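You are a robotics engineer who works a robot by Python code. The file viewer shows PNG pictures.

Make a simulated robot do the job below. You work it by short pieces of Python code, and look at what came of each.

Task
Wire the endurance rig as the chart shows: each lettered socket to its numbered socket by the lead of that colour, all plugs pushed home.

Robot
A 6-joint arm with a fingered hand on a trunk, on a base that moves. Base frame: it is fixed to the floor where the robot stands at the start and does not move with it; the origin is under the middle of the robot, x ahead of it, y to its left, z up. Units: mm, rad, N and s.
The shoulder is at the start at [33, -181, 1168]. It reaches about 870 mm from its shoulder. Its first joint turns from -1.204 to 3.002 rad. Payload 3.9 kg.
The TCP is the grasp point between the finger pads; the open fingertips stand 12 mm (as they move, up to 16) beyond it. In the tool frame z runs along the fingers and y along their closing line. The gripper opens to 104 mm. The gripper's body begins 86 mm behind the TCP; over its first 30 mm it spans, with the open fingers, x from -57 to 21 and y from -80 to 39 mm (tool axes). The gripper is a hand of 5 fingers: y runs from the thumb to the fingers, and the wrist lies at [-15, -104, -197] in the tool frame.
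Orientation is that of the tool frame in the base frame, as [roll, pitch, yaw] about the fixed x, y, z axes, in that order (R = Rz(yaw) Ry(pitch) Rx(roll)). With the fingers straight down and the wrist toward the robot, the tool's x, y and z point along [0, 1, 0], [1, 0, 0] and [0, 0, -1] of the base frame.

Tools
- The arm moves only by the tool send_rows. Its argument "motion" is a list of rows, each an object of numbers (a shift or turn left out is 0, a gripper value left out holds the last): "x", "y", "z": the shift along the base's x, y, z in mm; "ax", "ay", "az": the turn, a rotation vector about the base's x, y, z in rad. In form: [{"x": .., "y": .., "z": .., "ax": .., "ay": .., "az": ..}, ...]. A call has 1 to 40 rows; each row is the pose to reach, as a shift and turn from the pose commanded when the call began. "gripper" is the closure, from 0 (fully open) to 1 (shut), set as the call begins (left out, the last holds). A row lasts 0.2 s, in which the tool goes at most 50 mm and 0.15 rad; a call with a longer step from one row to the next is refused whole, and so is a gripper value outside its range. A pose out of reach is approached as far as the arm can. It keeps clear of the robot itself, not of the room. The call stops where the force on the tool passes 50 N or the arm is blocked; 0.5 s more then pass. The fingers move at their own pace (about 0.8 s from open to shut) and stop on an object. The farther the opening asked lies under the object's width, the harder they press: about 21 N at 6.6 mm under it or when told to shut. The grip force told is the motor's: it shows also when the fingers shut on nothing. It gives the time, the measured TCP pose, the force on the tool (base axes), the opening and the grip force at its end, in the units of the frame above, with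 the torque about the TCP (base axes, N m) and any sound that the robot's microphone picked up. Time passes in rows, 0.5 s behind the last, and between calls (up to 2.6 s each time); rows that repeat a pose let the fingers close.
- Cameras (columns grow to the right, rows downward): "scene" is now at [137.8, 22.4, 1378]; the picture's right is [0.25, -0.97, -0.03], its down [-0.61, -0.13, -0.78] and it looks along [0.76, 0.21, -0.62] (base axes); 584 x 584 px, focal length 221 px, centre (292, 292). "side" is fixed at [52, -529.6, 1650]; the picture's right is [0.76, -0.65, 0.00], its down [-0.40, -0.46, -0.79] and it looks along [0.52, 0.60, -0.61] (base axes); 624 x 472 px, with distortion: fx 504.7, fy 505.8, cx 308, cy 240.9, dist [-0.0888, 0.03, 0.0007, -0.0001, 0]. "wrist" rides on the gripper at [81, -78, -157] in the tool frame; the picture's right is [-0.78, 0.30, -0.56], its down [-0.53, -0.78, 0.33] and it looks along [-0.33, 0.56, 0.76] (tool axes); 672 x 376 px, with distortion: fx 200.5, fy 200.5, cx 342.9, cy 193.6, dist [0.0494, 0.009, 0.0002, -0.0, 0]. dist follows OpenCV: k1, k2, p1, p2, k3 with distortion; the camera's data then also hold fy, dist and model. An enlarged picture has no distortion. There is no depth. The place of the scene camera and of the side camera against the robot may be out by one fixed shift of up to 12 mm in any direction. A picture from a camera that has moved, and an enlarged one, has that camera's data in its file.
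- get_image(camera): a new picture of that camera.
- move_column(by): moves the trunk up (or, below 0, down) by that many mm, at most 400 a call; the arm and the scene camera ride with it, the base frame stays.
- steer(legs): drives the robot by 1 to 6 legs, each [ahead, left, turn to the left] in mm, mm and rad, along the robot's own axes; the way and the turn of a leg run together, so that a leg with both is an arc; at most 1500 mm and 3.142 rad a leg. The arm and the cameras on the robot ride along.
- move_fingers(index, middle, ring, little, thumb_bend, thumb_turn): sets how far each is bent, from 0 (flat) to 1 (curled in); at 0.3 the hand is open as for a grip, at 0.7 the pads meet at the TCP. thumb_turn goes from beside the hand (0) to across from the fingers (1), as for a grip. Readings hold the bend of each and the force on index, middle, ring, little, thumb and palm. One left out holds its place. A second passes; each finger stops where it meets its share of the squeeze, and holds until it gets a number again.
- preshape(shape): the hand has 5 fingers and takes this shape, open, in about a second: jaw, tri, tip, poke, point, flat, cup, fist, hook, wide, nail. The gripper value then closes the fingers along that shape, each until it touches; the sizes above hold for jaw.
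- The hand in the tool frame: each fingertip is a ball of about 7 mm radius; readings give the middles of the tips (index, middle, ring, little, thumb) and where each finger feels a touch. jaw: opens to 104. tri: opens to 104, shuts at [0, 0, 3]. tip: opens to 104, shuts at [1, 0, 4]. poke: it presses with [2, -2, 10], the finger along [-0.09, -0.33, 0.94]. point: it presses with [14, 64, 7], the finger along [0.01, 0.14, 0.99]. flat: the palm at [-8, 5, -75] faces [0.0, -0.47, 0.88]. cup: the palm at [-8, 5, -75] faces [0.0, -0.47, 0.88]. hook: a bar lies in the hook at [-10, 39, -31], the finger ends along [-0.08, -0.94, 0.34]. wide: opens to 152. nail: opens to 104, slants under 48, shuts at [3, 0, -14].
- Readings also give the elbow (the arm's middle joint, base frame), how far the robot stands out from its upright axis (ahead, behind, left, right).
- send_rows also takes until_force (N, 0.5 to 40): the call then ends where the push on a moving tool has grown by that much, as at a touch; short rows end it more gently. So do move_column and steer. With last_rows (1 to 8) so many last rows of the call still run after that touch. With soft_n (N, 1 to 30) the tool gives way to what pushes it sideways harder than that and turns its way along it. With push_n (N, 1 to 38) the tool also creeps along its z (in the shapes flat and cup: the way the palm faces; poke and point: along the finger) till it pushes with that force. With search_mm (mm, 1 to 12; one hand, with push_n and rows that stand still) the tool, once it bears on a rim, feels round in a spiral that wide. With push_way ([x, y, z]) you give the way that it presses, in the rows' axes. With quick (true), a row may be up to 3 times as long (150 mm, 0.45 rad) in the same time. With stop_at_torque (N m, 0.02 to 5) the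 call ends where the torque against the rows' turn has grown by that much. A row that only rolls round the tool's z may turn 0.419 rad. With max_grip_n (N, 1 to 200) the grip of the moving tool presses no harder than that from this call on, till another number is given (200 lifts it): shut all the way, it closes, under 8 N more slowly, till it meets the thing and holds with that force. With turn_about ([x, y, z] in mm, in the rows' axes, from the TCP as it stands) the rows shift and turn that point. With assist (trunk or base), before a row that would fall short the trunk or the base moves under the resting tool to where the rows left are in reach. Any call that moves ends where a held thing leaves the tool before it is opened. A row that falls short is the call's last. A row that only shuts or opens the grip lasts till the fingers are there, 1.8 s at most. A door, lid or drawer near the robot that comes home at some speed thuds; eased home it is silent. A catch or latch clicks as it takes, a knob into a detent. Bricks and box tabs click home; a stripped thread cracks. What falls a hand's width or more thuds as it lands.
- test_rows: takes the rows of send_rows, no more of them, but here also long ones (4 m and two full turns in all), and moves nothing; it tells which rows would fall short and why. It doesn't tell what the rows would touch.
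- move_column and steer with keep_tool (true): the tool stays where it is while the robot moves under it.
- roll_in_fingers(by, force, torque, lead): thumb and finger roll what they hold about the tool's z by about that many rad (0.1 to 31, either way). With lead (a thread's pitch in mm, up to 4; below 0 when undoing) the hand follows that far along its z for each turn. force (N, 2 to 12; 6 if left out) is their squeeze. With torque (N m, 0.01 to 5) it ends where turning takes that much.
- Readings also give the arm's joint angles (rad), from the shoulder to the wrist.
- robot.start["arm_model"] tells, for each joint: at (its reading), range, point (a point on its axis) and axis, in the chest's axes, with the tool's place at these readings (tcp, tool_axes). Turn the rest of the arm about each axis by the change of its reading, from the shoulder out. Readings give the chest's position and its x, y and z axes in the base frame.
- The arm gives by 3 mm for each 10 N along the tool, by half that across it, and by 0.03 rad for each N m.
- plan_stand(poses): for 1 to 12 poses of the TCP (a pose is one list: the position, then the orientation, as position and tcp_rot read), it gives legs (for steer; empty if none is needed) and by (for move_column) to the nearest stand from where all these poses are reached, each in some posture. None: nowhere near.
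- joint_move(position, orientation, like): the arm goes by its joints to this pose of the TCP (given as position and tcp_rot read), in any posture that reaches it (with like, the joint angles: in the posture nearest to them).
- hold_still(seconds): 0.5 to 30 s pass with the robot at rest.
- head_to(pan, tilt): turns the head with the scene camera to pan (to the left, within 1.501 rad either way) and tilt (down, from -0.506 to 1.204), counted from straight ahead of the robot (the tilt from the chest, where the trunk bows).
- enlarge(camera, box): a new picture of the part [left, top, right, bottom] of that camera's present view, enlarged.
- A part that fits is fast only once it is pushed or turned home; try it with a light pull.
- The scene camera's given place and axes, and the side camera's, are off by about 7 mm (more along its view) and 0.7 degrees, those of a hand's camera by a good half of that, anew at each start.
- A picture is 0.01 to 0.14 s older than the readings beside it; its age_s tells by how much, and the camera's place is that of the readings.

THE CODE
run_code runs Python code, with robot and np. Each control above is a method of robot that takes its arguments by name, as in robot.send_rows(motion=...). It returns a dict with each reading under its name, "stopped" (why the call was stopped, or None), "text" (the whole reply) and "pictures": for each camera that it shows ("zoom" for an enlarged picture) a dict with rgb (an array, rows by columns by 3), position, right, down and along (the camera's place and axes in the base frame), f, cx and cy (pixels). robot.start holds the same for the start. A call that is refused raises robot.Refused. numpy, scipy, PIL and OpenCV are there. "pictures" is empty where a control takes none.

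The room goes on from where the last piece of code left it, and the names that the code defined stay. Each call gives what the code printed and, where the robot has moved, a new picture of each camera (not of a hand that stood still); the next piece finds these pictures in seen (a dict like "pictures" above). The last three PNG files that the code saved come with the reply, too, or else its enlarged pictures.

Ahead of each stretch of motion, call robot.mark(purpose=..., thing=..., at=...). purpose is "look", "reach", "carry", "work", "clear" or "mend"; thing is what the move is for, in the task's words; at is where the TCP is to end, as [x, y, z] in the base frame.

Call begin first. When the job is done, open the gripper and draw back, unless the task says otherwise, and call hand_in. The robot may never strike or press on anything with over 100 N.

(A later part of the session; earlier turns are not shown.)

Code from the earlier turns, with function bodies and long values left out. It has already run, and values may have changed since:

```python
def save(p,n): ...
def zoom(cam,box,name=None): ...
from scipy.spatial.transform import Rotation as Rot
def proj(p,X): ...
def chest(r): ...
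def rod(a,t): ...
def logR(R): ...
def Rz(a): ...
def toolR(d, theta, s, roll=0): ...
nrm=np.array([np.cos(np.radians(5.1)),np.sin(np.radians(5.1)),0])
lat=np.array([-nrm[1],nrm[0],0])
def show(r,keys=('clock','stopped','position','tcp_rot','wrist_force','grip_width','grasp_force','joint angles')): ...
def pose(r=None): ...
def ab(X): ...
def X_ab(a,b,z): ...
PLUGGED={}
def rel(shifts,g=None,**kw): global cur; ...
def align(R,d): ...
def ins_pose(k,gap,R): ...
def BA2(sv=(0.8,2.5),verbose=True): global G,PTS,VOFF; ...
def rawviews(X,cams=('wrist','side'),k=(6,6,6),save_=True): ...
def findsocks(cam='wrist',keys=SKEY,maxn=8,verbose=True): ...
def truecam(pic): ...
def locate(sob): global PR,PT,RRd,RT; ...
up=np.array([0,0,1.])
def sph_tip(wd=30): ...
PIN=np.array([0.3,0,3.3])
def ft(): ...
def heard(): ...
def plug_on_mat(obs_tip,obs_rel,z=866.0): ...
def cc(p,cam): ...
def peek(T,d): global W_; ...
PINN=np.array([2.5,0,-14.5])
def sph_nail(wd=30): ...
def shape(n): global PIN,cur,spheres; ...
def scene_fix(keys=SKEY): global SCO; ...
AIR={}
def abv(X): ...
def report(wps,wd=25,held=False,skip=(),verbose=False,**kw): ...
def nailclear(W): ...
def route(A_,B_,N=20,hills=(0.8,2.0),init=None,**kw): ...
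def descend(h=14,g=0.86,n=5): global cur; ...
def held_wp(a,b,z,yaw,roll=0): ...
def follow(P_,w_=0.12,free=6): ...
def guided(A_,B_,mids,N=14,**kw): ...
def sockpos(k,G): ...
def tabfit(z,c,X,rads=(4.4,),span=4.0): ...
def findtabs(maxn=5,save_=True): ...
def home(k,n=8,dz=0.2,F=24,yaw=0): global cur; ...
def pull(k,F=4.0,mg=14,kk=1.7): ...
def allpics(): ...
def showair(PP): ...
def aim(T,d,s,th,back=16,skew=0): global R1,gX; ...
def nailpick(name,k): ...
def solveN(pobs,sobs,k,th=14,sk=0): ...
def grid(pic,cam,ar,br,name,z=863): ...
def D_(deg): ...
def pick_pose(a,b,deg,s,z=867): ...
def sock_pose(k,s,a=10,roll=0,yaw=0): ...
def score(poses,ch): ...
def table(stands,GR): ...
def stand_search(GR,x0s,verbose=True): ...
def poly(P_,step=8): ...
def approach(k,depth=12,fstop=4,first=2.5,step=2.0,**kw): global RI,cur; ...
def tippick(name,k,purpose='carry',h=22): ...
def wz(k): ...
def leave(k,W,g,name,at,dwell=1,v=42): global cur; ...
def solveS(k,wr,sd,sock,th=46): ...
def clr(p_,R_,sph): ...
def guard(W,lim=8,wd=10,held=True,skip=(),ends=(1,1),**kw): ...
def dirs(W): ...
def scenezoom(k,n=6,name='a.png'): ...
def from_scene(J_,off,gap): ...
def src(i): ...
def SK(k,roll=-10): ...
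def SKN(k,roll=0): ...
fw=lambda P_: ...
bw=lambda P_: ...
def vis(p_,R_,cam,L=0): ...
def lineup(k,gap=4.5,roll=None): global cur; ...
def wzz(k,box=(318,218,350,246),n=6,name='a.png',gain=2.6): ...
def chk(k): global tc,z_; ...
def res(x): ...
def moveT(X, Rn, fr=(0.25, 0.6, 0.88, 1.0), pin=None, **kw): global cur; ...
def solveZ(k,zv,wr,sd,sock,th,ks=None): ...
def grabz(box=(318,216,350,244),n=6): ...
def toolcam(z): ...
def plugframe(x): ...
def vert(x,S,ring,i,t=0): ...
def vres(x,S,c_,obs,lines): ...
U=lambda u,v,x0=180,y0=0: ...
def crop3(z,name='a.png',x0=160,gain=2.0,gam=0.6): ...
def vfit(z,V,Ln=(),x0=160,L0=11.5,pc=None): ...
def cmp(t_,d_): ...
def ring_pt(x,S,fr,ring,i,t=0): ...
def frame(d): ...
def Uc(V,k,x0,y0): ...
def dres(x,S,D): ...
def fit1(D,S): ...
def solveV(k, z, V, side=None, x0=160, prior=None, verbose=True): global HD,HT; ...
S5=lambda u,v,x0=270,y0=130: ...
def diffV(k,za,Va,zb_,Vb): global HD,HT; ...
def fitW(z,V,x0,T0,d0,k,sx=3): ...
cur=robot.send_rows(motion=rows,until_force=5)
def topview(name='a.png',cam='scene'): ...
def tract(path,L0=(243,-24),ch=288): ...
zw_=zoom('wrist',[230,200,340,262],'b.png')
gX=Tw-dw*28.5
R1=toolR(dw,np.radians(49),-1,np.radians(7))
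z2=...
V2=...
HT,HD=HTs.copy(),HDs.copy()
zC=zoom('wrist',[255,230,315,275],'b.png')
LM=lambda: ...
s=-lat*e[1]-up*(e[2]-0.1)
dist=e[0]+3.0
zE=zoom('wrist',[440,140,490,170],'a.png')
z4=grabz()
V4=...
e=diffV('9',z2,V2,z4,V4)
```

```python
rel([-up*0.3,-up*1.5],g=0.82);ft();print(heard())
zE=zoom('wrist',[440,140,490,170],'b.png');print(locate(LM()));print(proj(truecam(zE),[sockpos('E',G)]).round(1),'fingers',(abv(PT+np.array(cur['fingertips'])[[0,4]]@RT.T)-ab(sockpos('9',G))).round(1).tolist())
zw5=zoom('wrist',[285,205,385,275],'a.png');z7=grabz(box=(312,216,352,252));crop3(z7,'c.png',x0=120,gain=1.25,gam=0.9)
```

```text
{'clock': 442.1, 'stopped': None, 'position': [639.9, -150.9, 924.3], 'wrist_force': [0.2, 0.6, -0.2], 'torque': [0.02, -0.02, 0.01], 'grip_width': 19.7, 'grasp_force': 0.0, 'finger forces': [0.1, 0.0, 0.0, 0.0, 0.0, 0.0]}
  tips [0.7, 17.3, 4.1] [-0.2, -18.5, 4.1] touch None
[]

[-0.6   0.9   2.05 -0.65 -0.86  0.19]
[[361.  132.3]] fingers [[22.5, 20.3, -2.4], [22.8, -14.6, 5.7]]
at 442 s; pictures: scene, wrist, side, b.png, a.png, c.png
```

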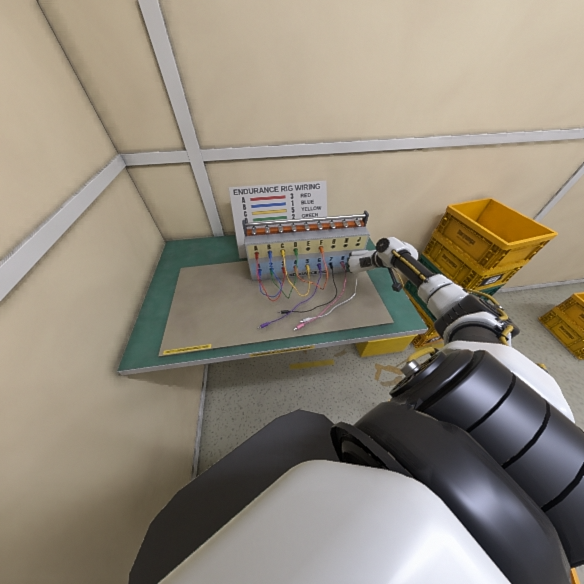

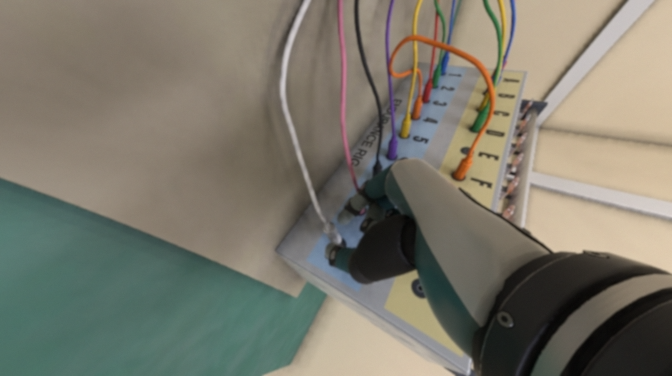

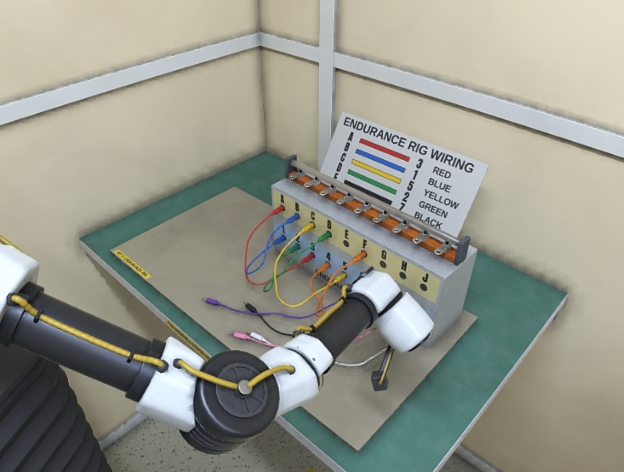

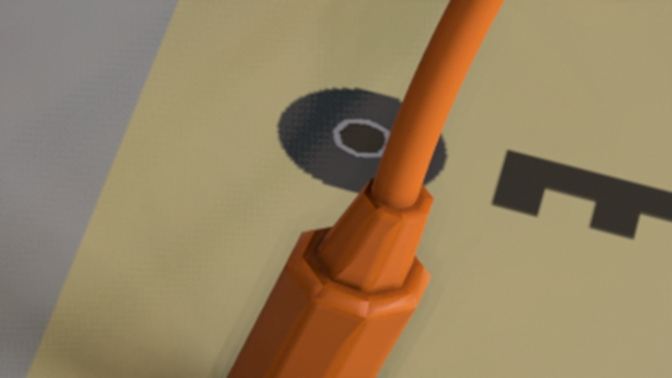

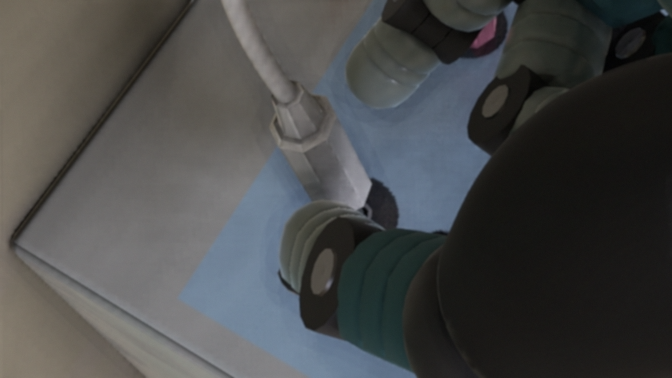

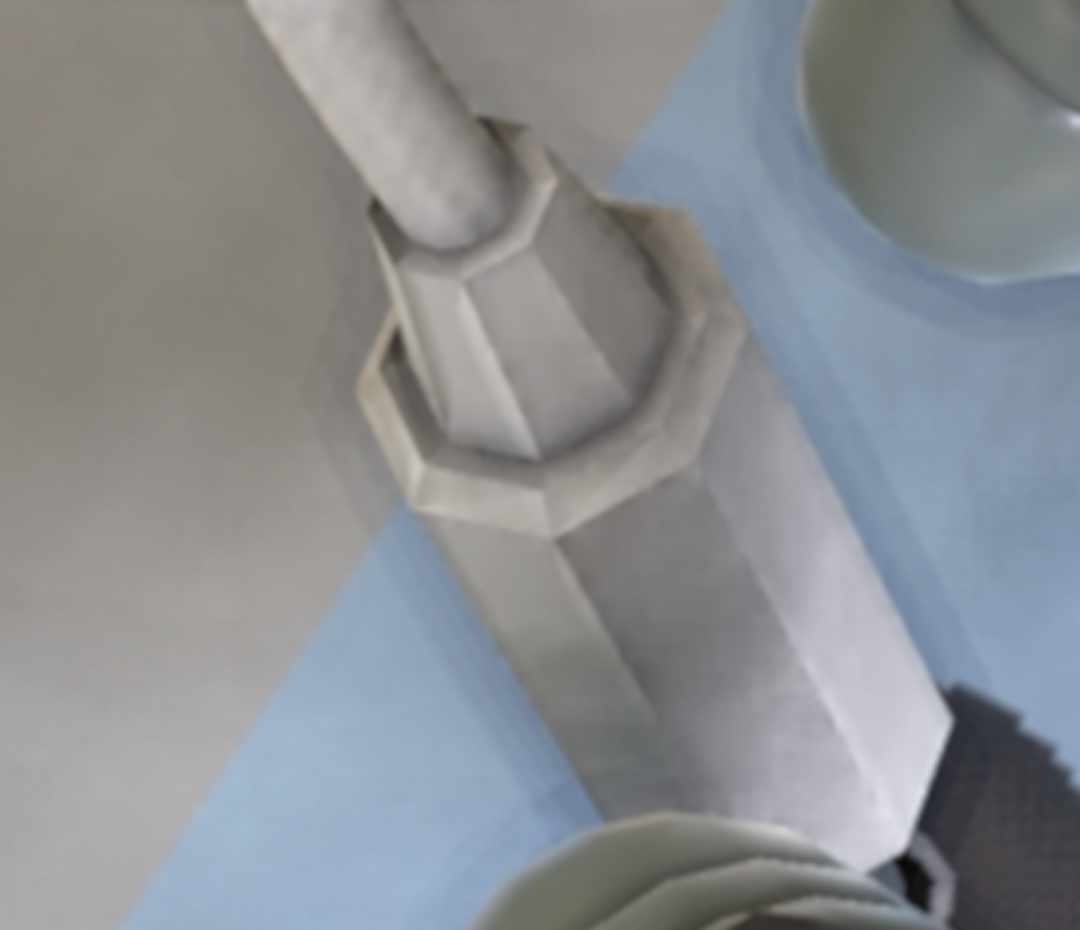

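```python
s_=sockpos('9',G);print(locate(LM()+[('wrist',zE,'E',361,138)]))
V7={'A0':(358,387),'A1':(413,510),'A2':(553,540),'A3':(697,463),'A4':(749,328),'A5':(693,212),'B0':(369,207),'B1':(397,268),'B2':(463,284),'B3':(530,250),'B4':(557,180),'B5':(530,126),'C1':(447,445),'C2':(540,460),'C3':(630,405),'C4':(670,315),'F3':(908,845),'F4':(953,718),'L1':(607,822)}
d0=nrm*0.98+up*0.2;d0/=np.linalg.norm(d0)
T9,d9=fitW(z7,V7,120,s_+nrm*2.5,d0,'9',sx=1.0)
pc_=np.array([0.8,-0.6,3.4])
Rg=toolR(d9,np.radians(45),-1,np.radians(-8));Xg=T9-d9*28-up*0.8;print((ab(Xg)-ab(s_)).round(1),clr(Xg-Rg@pc_,Rg,sph_tip(19)),np.degrees(logR(Rg@RT.T)))
if abs((ab(T9)-ab(s_))[0]+2.5)<2:
    moveT(Xg,Rg,fr=(0.35,0.8,1.0),pin=pc_)
    print(locate(LM()));print('fingers',(abv(PT+np.array(cur['fingertips'])[[0,4]]@RT.T)-ab(s_)).round(1).tolist(),'pinch',(ab(PT+RT@pc_)-ab(s_)).round(1))
    d_=Xg-(PT+RT@pc_);print(d_.round(1));d_=d_*0.7
    if np.linalg.norm(d_)<2:
        rel([d_]*5,g=1.0,max_grip_n=12);ft();print(heard());locate(LM());print('fingers',(abv(PT+np.array(cur['fingertips'])[[0,4]]@RT.T)-ab(s_)).round(1).tolist())
    z8=grabz();crop3(z8,'c.png',gain=1.25,gam=0.9)
    u,v=proj(cc(robot.get_image(camera='wrist')['pictures']['wrist'],'wrist'),sockpos('E',G))[0];zE=zoom('wrist',[int(u-25),int(v-15),int(u+25),int(v+15)],'b.png')
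```

```text
[-1.08  0.67  1.96 -1.38 -1.26  1.22]
cost 13.0 tip [-3.4  0.5  0.5] yaw 0.3 pitch 9.3 at 27: [23.2  0.3 -3.9]
[24.2  0.3 -4.9] {'rig': (16.6, 'itip'), 'rail': (38.6, 'itip'), 'mat': (45.0, 'itip'), 'plugs': (10.1, 'idip'), 'cords': (13.4, 'ipip')} [ 4.54 -4.68  1.28]
{'clock': 443.1, 'stopped': None, 'position': [638.9, -153.9, 916.1], 'wrist_force': [0.1, 0.3, -1.2], 'grip_width': 19.6, 'finger forces': [0.0, 0.0, 0.0, 0.0, 0.1, 0.0]}
  tips [0.7, 17.3, 4.1] [-0.2, -18.5, 4.1] touch None

[0. 0. 0. 0. 0. 0.]
fingers [[21.2, 15.6, -8.6], [21.3, -19.7, -2.8]] pinch [22.2 -2.  -5.8]
[-2.2  2.2  0.9]
at 443 s; pictures: scene, wrist, side, c.png, b.png
```

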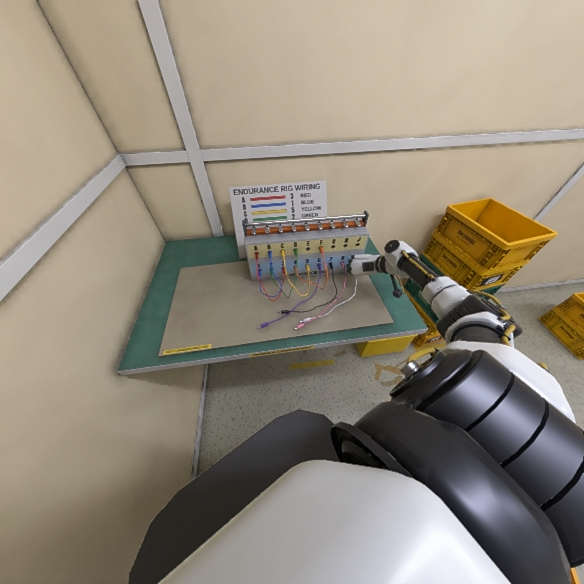

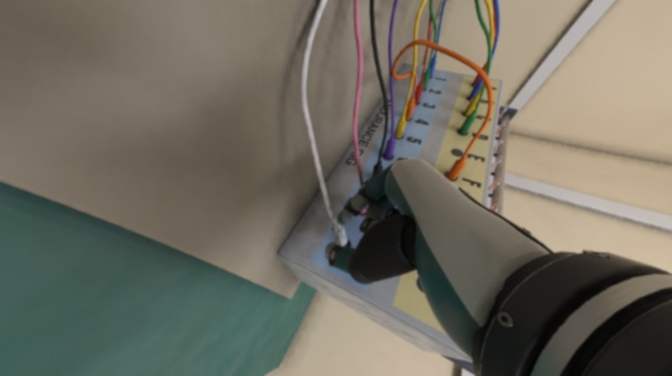

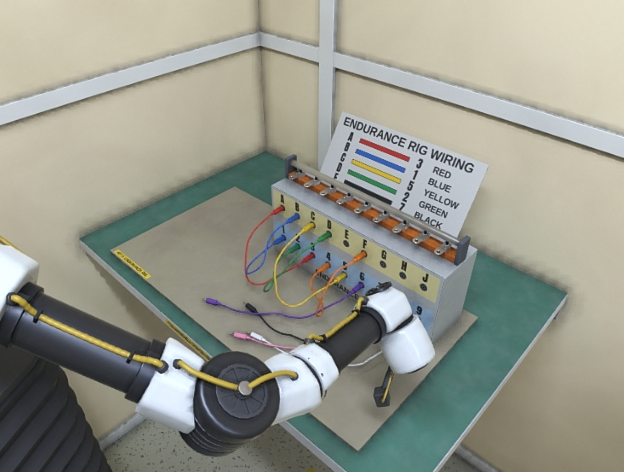

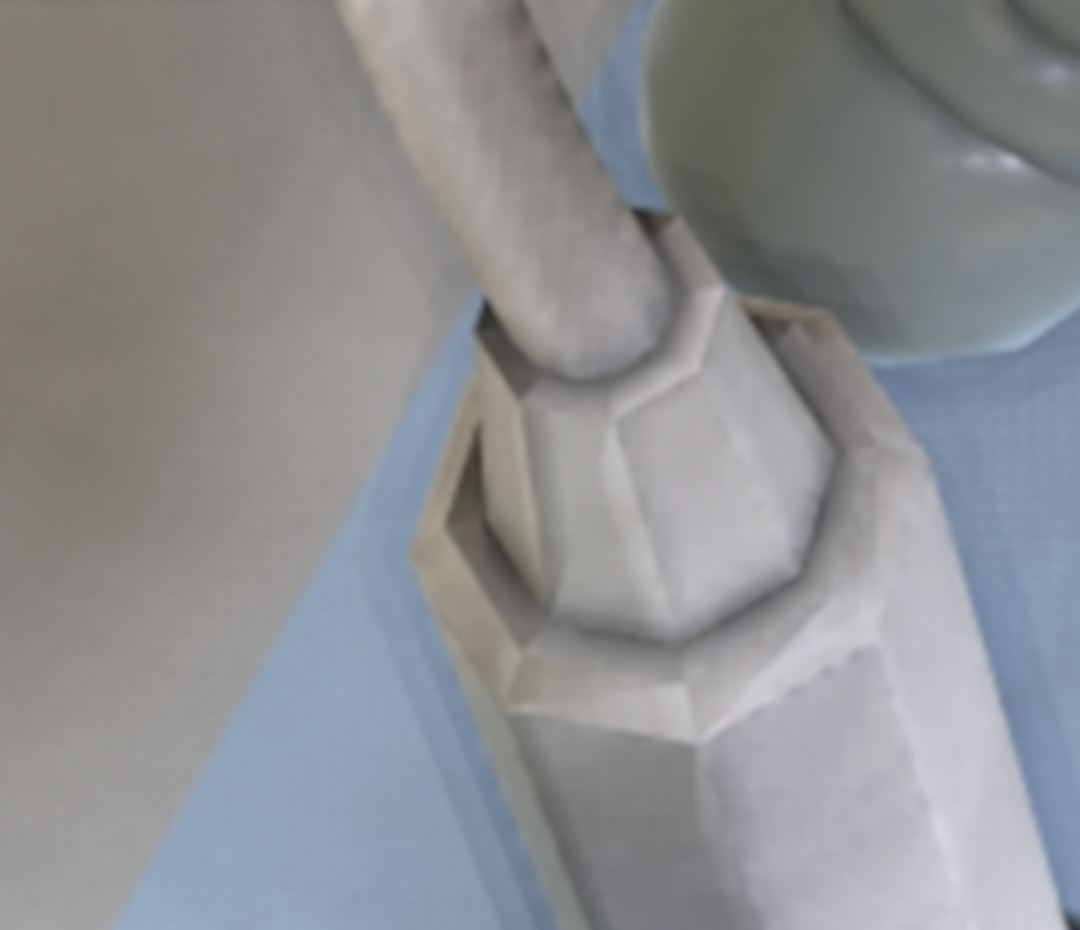

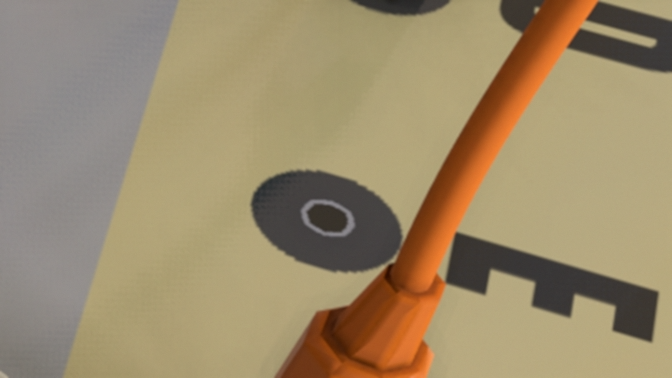

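```python
V8={'A0':(413,558),'A1':(508,712),'A2':(697,746),'A3':(877,645),'A4':(927,462),'A5':(832,313),'B0':(476,330),'B1':(522,398),'B2':(615,420),'B3':(700,372),'B4':(725,288),'B5':(682,215),'C0':(484,512),'C1':(553,613),'C2':(679,643),'C3':(800,575),'C4':(837,452),'L0':(558,929),'L4':(1068,929),'L3':(968,929)}
print(locate([('wrist',zE,'E',328,217)]));HT=RT.T@(T9-PT);HD=RT.T@d9;print('pinch by E',(ab(PT+RT@pc_)-ab(s_)).round(1))
solveV('9',z8,V8,prior=(HT,0.7),verbose=False)
tgt=HT-HD*28+np.array([HD[2],0,-HD[0]])*0.7;d_=RT@(tgt-pc_);print('shift',d_.round(1))
if np.linalg.norm(d_)<2.5:
    rel([d_]*5,g=1.0,max_grip_n=12);ft();print(heard())
    z9=grabz();crop3(z9,'c.png',gain=1.25,gam=0.9)
    def zoomE(name='b.png'):
        u,v=proj(cc(robot.get_image(camera='wrist')['pictures']['wrist'],'wrist'),sockpos('E',G))[0];return zoom('wrist',[int(u-25),int(v-15),int(u+25),int(v+15)],name)
    zE=zoomE()
```

```text
[-2.08  1.3   0.35 -0.39 -1.59  3.53]
pinch by E [24.1 -0.5 -5.4]
HT [-19.83  -1.12  22.82] theta 45.1 skew -0.6 pinch from tip 27.4 above -1.0 change [ 0.2 -1.1  0.4]
tip - socket [-3.64 -0.67  0.19] yaw -0.1 pitch 9.5
shift [ 0.3 -0.2  0.3]
{'clock': 445.0, 'stopped': None, 'position': [638.5, -154.1, 916.1], 'wrist_force': [-0.7, -1.4, -0.5], 'torque': [-0.04, -0.02, -0.02], 'grip_width': 7.5, 'grasp_force': 11.6, 'finger forces': [10.2, 0.0, 0.0, 0.1, 11.4, 0.0]}
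  tips [2.0, 11.1, 3.2] [0.3, -9.7, 3.0] touch [[1.2, 7.3, 2.8], None, None, None, [0.5, -4.9, 3.0]]
[]
at 445 s; pictures: scene, wrist, side, c.png, b.png
```

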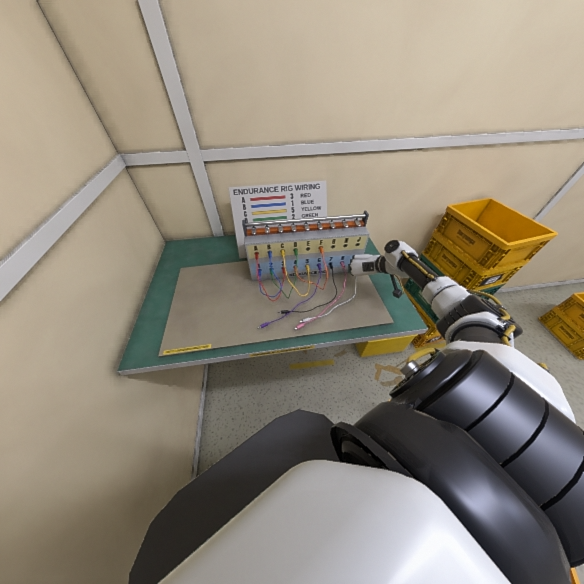

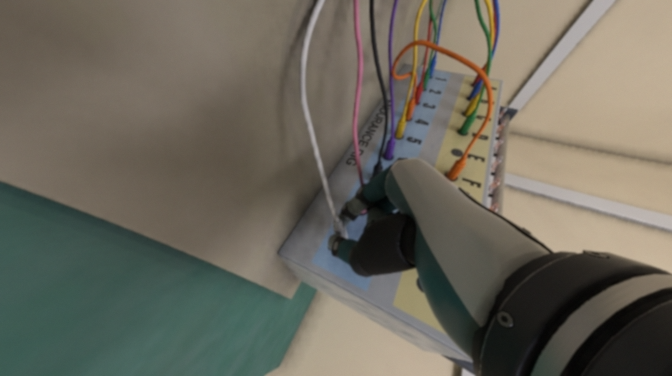

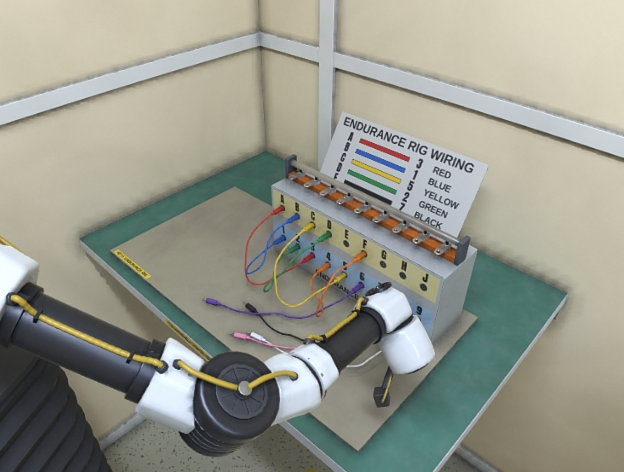

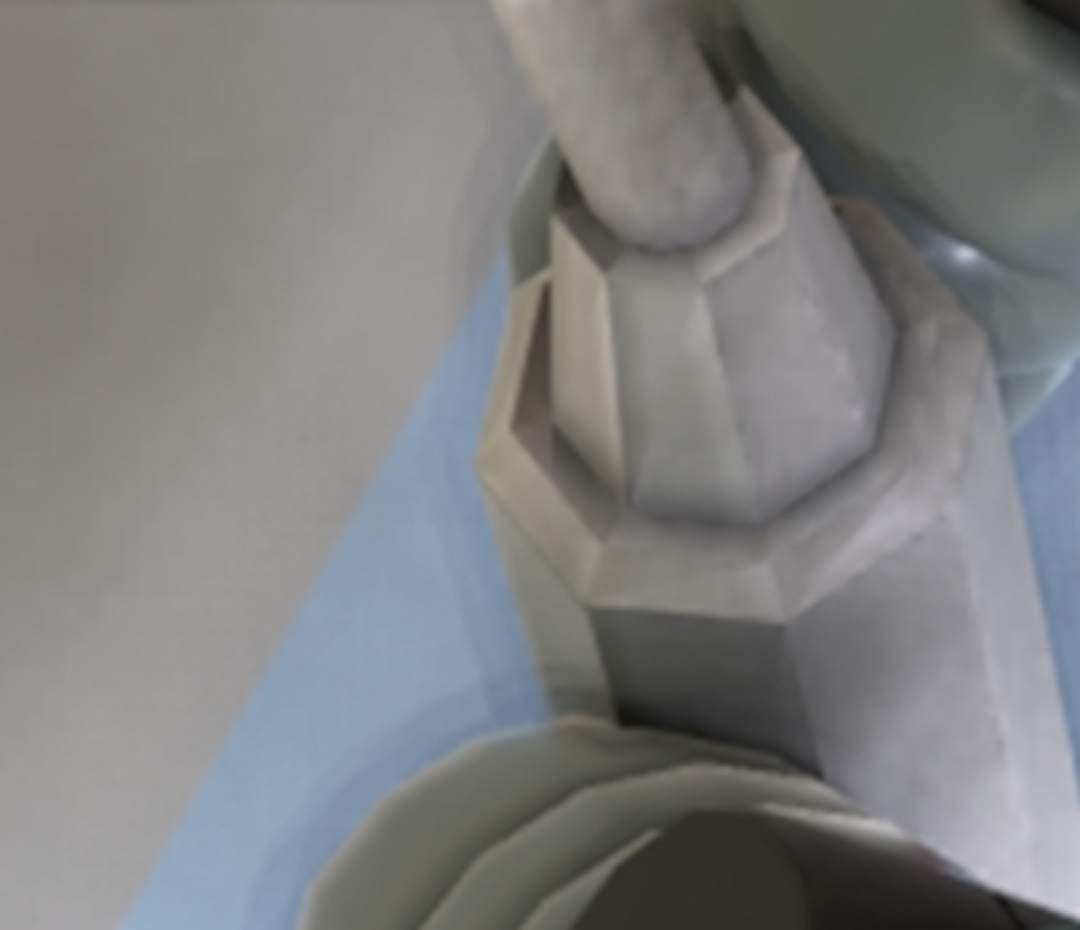

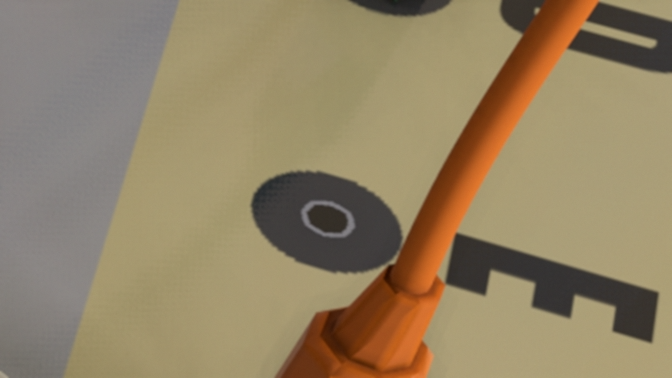

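```python
V9={'A0':(476,466),'A1':(586,607),'A2':(785,625),'A3':(950,510),'A4':(989,335),'A5':(868,200),'A7':(511,287),'B0':(551,214),'B1':(606,275),'B2':(700,286),'B3':(782,232),'B4':(800,153),'B5':(745,88),'C0':(553,420),'C1':(629,510),'C2':(760,525),'C3':(873,450),'C4':(897,337),'L0':(550,715),'L1':(617,722),'L2':(822,775),'L4':(1078,790)}
print(locate([('wrist',zE,'E',328,218)]));e=solveV('9',z9,V9,prior=(HT,0.5),verbose=False)
def square(k,adv=(1.2,2.6,4.0,5.2)):
    global cur
    T0=PT+RT@HT;RI=align(RT,nrm);a=Rot.from_matrix(RI@RT.T).as_rotvec();rows=[]
    for f,ad in [(0.3,0.1),(0.7,0.2),(1,0.3)]+[(1,x_) for x_ in adv]:
        d=T0+nrm*ad-Rot.from_rotvec(a*f).as_matrix()@RT@HT-PT;rows.append(dict(x=float(d[0]),y=float(d[1]),z=float(d[2]),ax=float(a[0]*f),ay=float(a[1]*f),az=float(a[2]*f)))
    cur=robot.send_rows(motion=rows,until_force=5);show(cur,('clock','stopped','wrist_force','torque','grasp_force','finger forces'));ft();print(heard())
if abs(e[1])<1.5 and abs(e[2])<1.5:
    robot.mark(purpose='work',thing='white plug into socket 9',at=ins_pose('9',-13.3,align(RT,nrm)).tolist())
    square('9');print(locate(LM()));print('tip',ab(PT+RT@HT)-ab(s_),'fingers',(abv(PT+np.array(cur['fingertips'])[[0,4]]@RT.T)-ab(s_)).round(1).tolist())
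    wzz('9',box=(318,216,350,244),gain=1.4)
```

```text
[-2.12  1.31  0.43 -0.27 -1.63  3.61]
HT [-19.41   0.17  22.63] theta 46.2 skew -2.9 pinch from tip 28.3 above -1.1 change [ 0.4  1.3 -0.2]
tip - socket [-2.9   0.44 -0.26] yaw -2.5 pitch 8.7
{'clock': 446.7, 'stopped': None, 'wrist_force': [-4.1, 0.0, 0.1], 'torque': [-0.01, 0.0, 0.01], 'grasp_force': 11.8, 'finger forces': [11.6, 0.0, 0.0, 0.0, 11.4, 0.1]}
  tips [2.0, 11.1, 3.2] [2.1, -9.9, 2.3] touch [[2.3, 6.9, 3.1], None, None, None, [1.1, -5.3, 2.1]]
[]

[0. 0. 0. 0. 0. 0.]
tip [-8.67 -0.48 -1.08] fingers [[20.6, 8.8, -4.2], [20.4, -12.0, -0.9]]
at 447 s; pictures: scene, wrist, side, a.png
```

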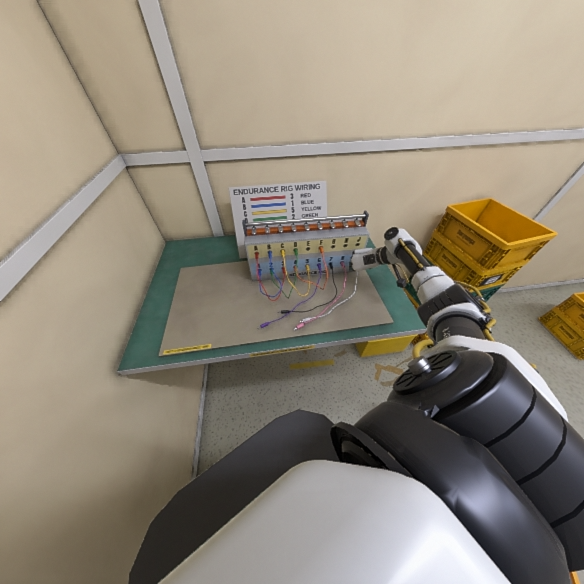

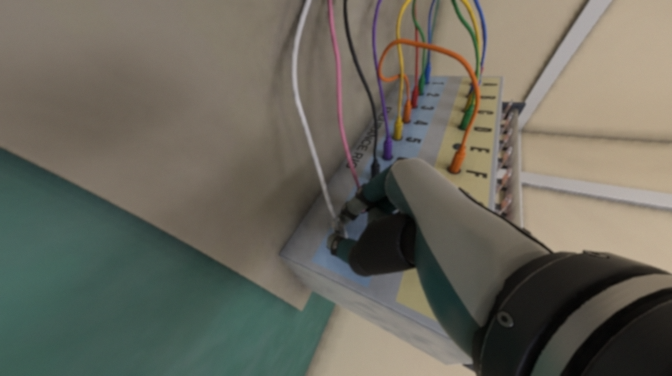

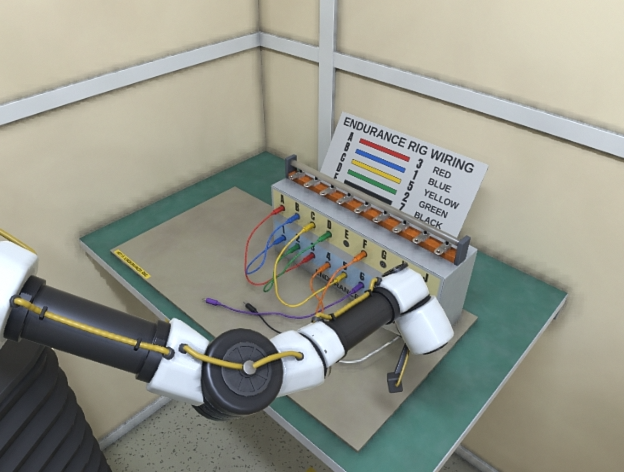

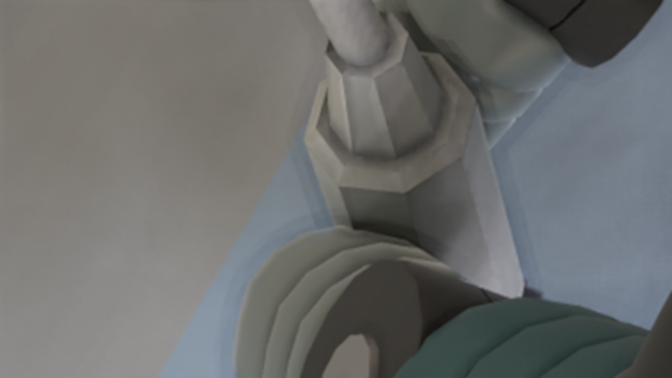

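```python
print(robot.test_rows(motion=[dict(x=float(nrm[0]*22),y=float(nrm[1]*22))])['text'].split('\n')[0],cur['joint angles'])
rel([nrm*2.0*i for i in range(1,11)],until_force=26,g=1.0,max_grip_n=200);print(heard());ft();wzz('9',box=(318,212,354,244),gain=1.4);
```

```text
every row is in reach [0.304, 0.984, 0.0, 0.941, 1.682, -0.965, -2.257]
{'clock': 449.0, 'stopped': None, 'position': [656.3, -155.8, 918.4], 'wrist_force': [-21.4, -0.6, 0.1], 'torque': [-0.01, 0.04, 0.08], 'grip_width': 7.9, 'grasp_force': 20.8, 'finger forces': [24.9, 0.0, 0.1, 0.0, 22.6, 0.0]}
['heard: snap']
  tips [1.0, 11.6, 4.3] [3.2, -7.7, 2.0] touch [[0.5, 8.3, 2.4], None, None, None, [2.7, -3.6, 1.1]]
at 449 s; pictures: scene, wrist, side, a.png
```

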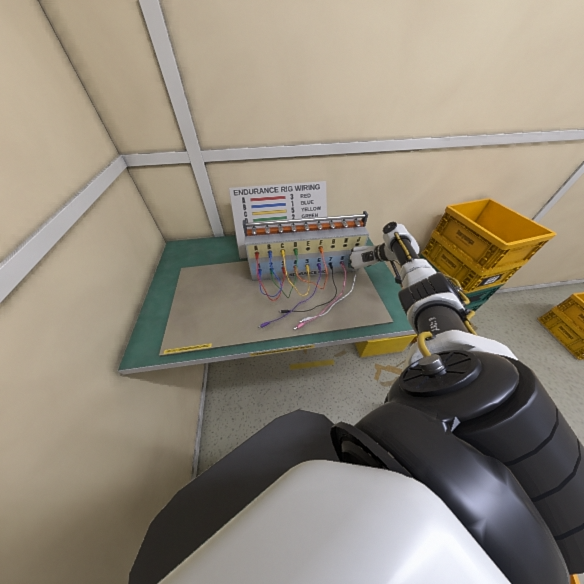

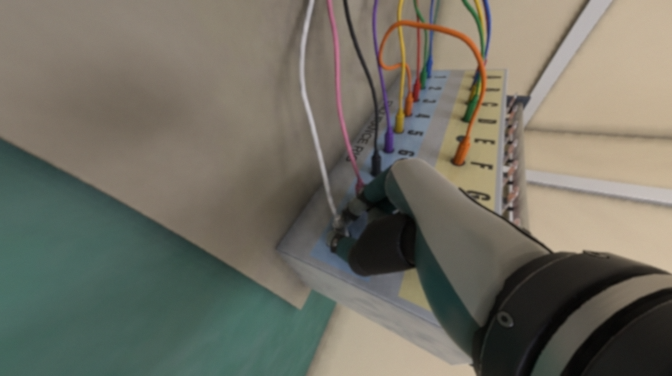

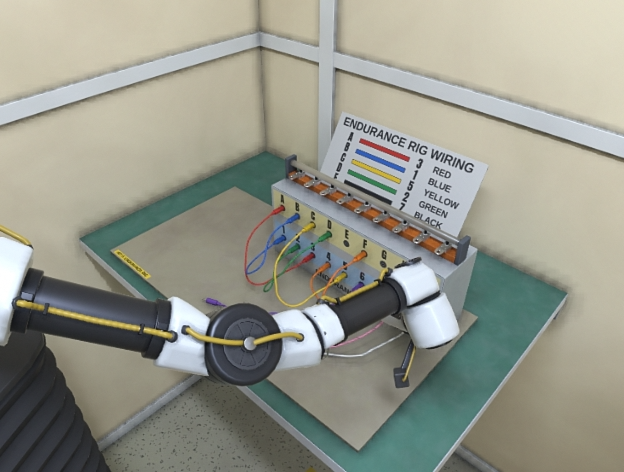

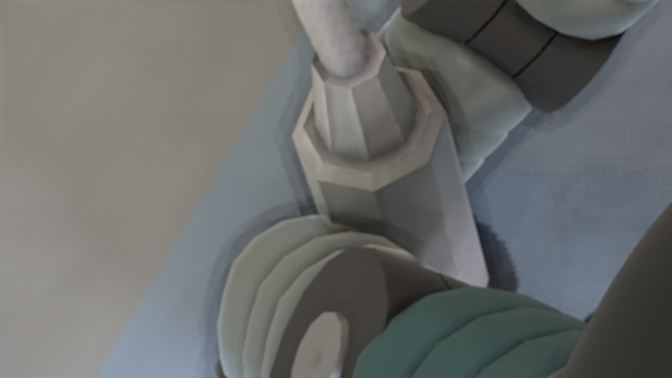

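```python
pull('9',F=3.0,kk=1.75,mg=16);PLUGGED['9']='white';ft();scene_fix()
Zs=topview('a.png');Vn=rawviews(X_ab(232,-138,866),('scene',),k=(16,),save_=False)['scene'];save(Vn,'b.png')
```

```text
{'clock': 449.8, 'stopped': None, 'position': [653.6, -155.8, 919.4], 'wrist_force': [2.2, -2.4, -0.8], 'torque': [0.01, 0.0, -0.04], 'grip_width': 6.5, 'grasp_force': 16.5, 'finger forces': [12.7, 0.0, 0.0, 0.0, 15.6, 0.0]}
pull force 2.0 []
  tips [4.0, 9.2, 3.7] [2.3, -9.4, 2.1] touch [[2.1, 7.3, 1.8], None, None, None, [1.2, -4.5, 2.7]]

scene shift [0.02 0.56] ['E', 'G', 'H', 'J'] 0.1
at 450 s; pictures: scene, wrist, side, a.png, b.png
```

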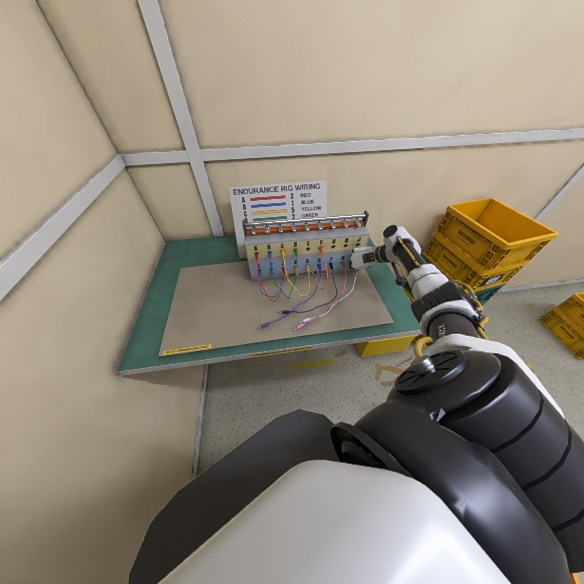

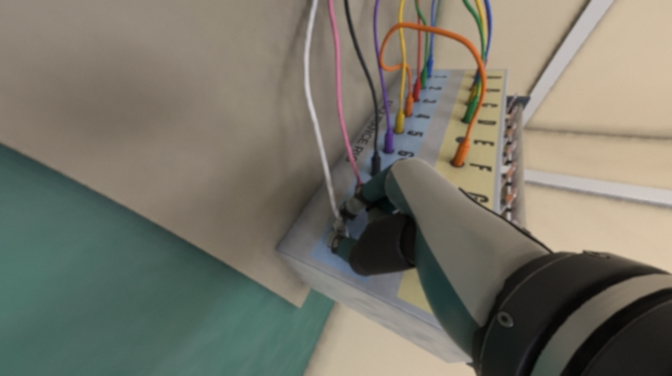

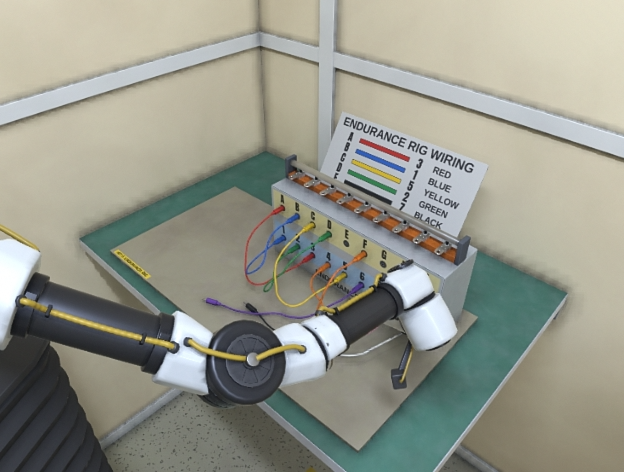

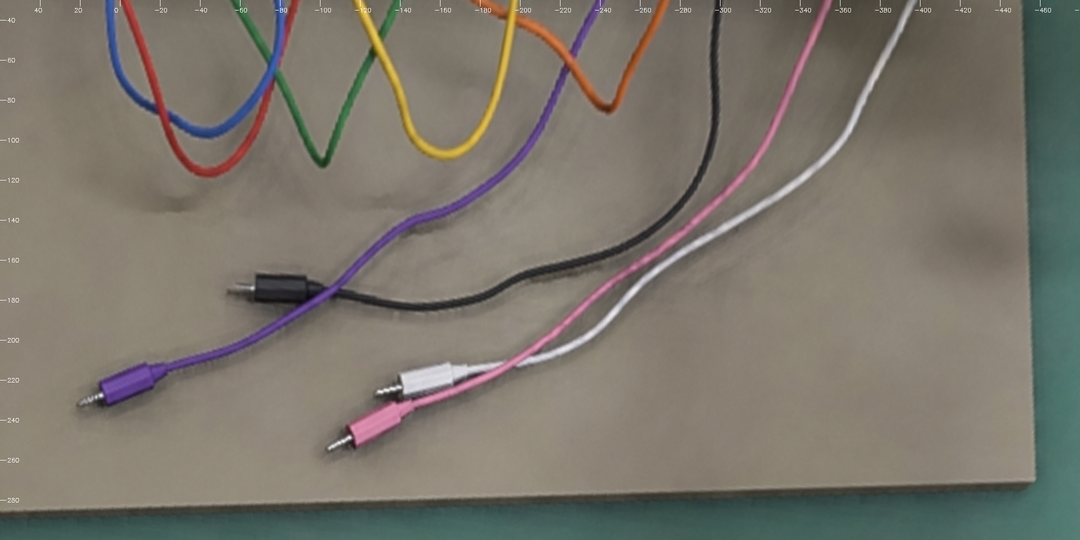

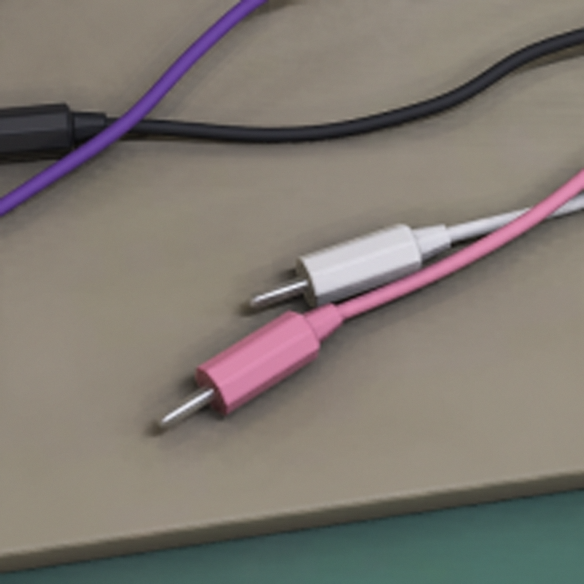

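```python
cn=cc(Vn,'scene');TpL,dpL=plug_on_mat([(cn,160,424)],[(cn,339,313)],z=865.6);TwL,dwL=plug_on_mat([(cn,252,303)],[(cn,447,236)],z=865.6)
nI=Rz(-np.pi/2)@dpL;print('white pin in the pink frame (back, index side)',[(round(-(X-TpL)@dpL,1),round((X-TpL)@nI,1)) for X in (TwL,TwL-dwL*7,TwL-dwL*13.7)])
AIR['white']=poly([(36,-384,919),(70,-380,905),(105,-358,878),(130,-325,863)])
AIR['pink']=poly([(36,-336,919),(70,-332,905),(108,-316,878),(138,-285,863)])
aim(TpL,dpL,1,14,14)
Rg=R1;print(clr(gX-Rg@PINN,Rg,sph_nail(14)),np.round(score([(gX-Rg@PINN,Rg),(gX+up*55-Rg@PINN,Rg)],chest(cur))[0][:2],2))
print({k:np.round(v,0).tolist() for k,v in sph_nail(14).items()},PINN)
p,R=pose();print(np.degrees(logR(Rg@R.T)),cur['joint angles'],score([(gX+up*55-Rg@PINN,Rg)],chest(cur))[0][2].round(2))
```

```text
tip [ 257.08 -103.43  865.6 ] dir 122.8 len 48.2
tip [ 229.38 -127.54  865.6 ] dir 109.2 len 47.2
white pin in the pink frame (back, index side) [(np.float64(34.3), np.float64(13.2)), (np.float64(41.1), np.float64(11.5)), (np.float64(47.6), np.float64(10.0))]
{'rig': (187.7, 'lmcp'), 'rail': (209.7, 'lmcp'), 'mat': (0.0, 'itip'), 'plugs': (145.4, 'lmcp'), 'cords': (30.6, 'lmcp')} [  0.54 144.37]
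{'itip': [2.0, 14.0, -14.0, 7.0], 'idip': [4.0, 31.0, -26.0, 8.0], 'ipip': [6.0, 34.0, -50.0, 9.0], 'imcp': [8, 22, -75, 13], 'ttip': [2.0, -14.0, -14.0, 7.0], 'tip': [2.0, -36.0, -21.0, 9.0], 'tmcp': [0.0, -44.0, -58.0, 15.0], 'mpip': [-11, 20, -30, 9], 'rpip': [-29, 17, -37, 9], 'lpip': [-44, 15, -45, 8], 'ldip': [-43, -11, -56, 8], 'lmcp': [-46, 15, -88, 13], 'palm': [-17, -20, -105, 42], 'flange': [-15, -65, -145, 45], 'wrist': [-15, -104, -197, 62], 'cam': [87, -84, -166, 30]} [  2.5   0.  -14.5]
[ 33.41  53.96 -62.23] [0.372, 0.962, 0.0, 0.88, 1.641, -0.991, -2.281] [-0.24  0.68  0.    2.07  0.67 -1.04  0.38]
at 450 s; pictures: none, as the robot has not moved
```

```python
aim(TpL,dpL,1,14,12.5);Rg=R1;gXg=gX.copy()
p,R=pose();Ra=rod(up,-0.05)@R
A_=(p-nrm*22+up*22-lat*3+R@PIN-Ra@PIN,Ra);B_=(gXg+up*58-Rg@PINN,Rg)
W=[(p-nrm*8+up*11,R),A_]+route(A_,B_,N=22,wd=24,cmin=26,dmin=45)
ok=report(W,wd=22) and guard(W,lim=12,wd=20,held=False,ends=(1,0));print(ok,clr(*B_,sph_nail(104)))
```

```text
rows 18 det 103.07 margin 0.43 err 0.2 dq 0.2 {'rig': (17.8, 'ttip', 0), 'rail': (39.8, 'ttip', 0), 'mat': (40.1, 'itip', 17), 'plugs': (3.2, 'itip', 0), 'cords': (10.7, 'itip', 0)}
 pinch [[25, -389, 934], [37, -386, 943], [48, -379, 946], [63, -370, 949], [84, -356, 951], [112, -337, 954], [145, -313, 955], [174, -284, 953], [191, -254, 946], [202, -229, 940], [212, -209, 937], [220, -192, 933], [226, -177, 929], [231, -162, 924], [236, -150, 919], [240, -138, 914], [244, -128, 910], [246, -124, 908]]
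every row is in reach
clearances [3, 11, 20, 27, 35, 45, 33, 26, 29, 39, 45, 37, 31, 29, 29, 31, 37, 40]
False {'rig': (169.2, 'idip'), 'rail': (191.2, 'idip'), 'mat': (58.0, 'itip'), 'plugs': (127.4, 'idip'), 'cords': (24.5, 'idip')}
at 450 s; pictures: scene, wrist, side
```

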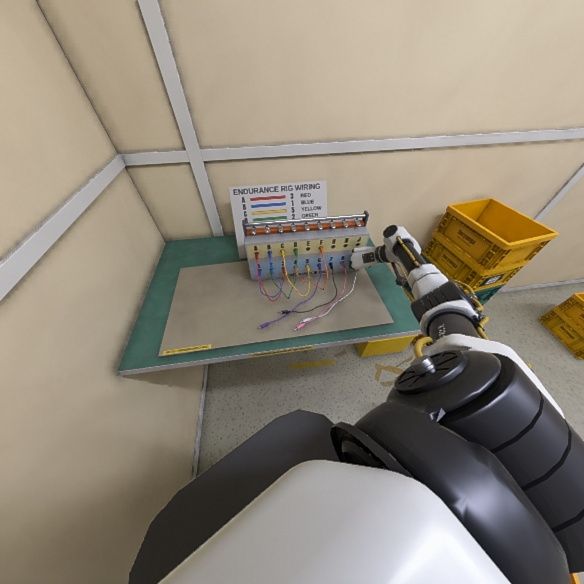

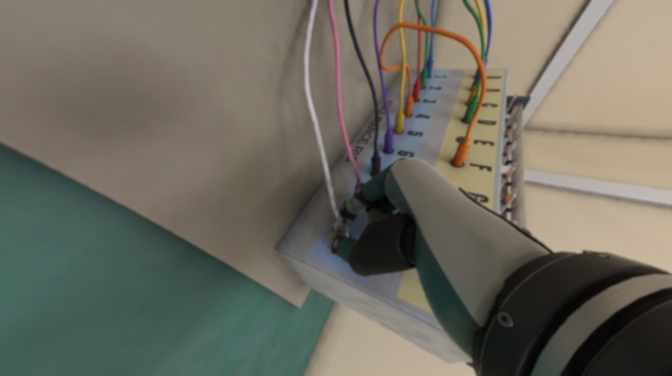

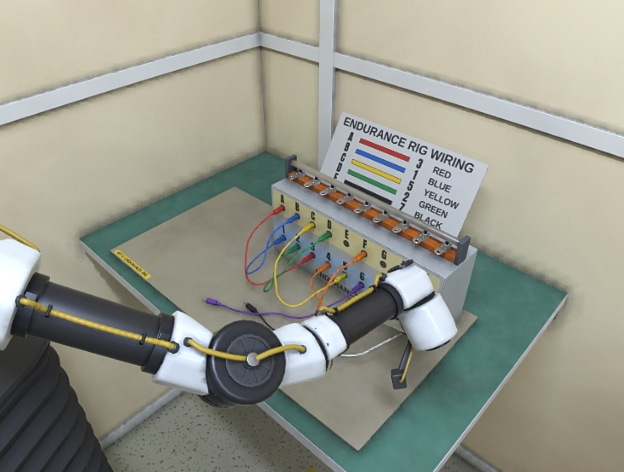

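```python
if leave('9',W,0.81,'pink lead, left plug',gXg-Rg@PINN,dwell=1):
    ft();shape('nail');gX=gXg.copy();R1=Rg;print(locate(LM()));peek(TpL,dpL)
```

```text
every row is in reach
{'clock': 454.5, 'stopped': None, 'position': [394.2, 86.9, 912.8], 'tcp_rot': [3.138, -0.247, 2.145], 'wrist_force': [0.0, 0.0, 0.5], 'grip_width': 20.6, 'grasp_force': 0.1, 'joint angles': [-0.25, 0.682, 0.0, 2.096, 0.665, -1.045, 0.394]}
[] err [-4.12  0.98  1.97]
  tips [1.0, 17.0, 3.7] [-0.8, -17.9, 3.0] touch None

[-0.37  1.1   0.02 -0.15 -0.26  1.31]
wrist fingers [[477.0, -138.0], [240.0, 548.0]] pinch,tip,relief [[326.0, 205.0], [200.0, 150.0], [431.0, 257.0]]
side fingers [[367.0, -16.0], [186.0, 317.0]] pinch,tip,relief [[316.0, 255.0], [225.0, 239.0], [401.0, 279.0]]
at 457 s; pictures: scene, wrist, side, a.png, b.png
```

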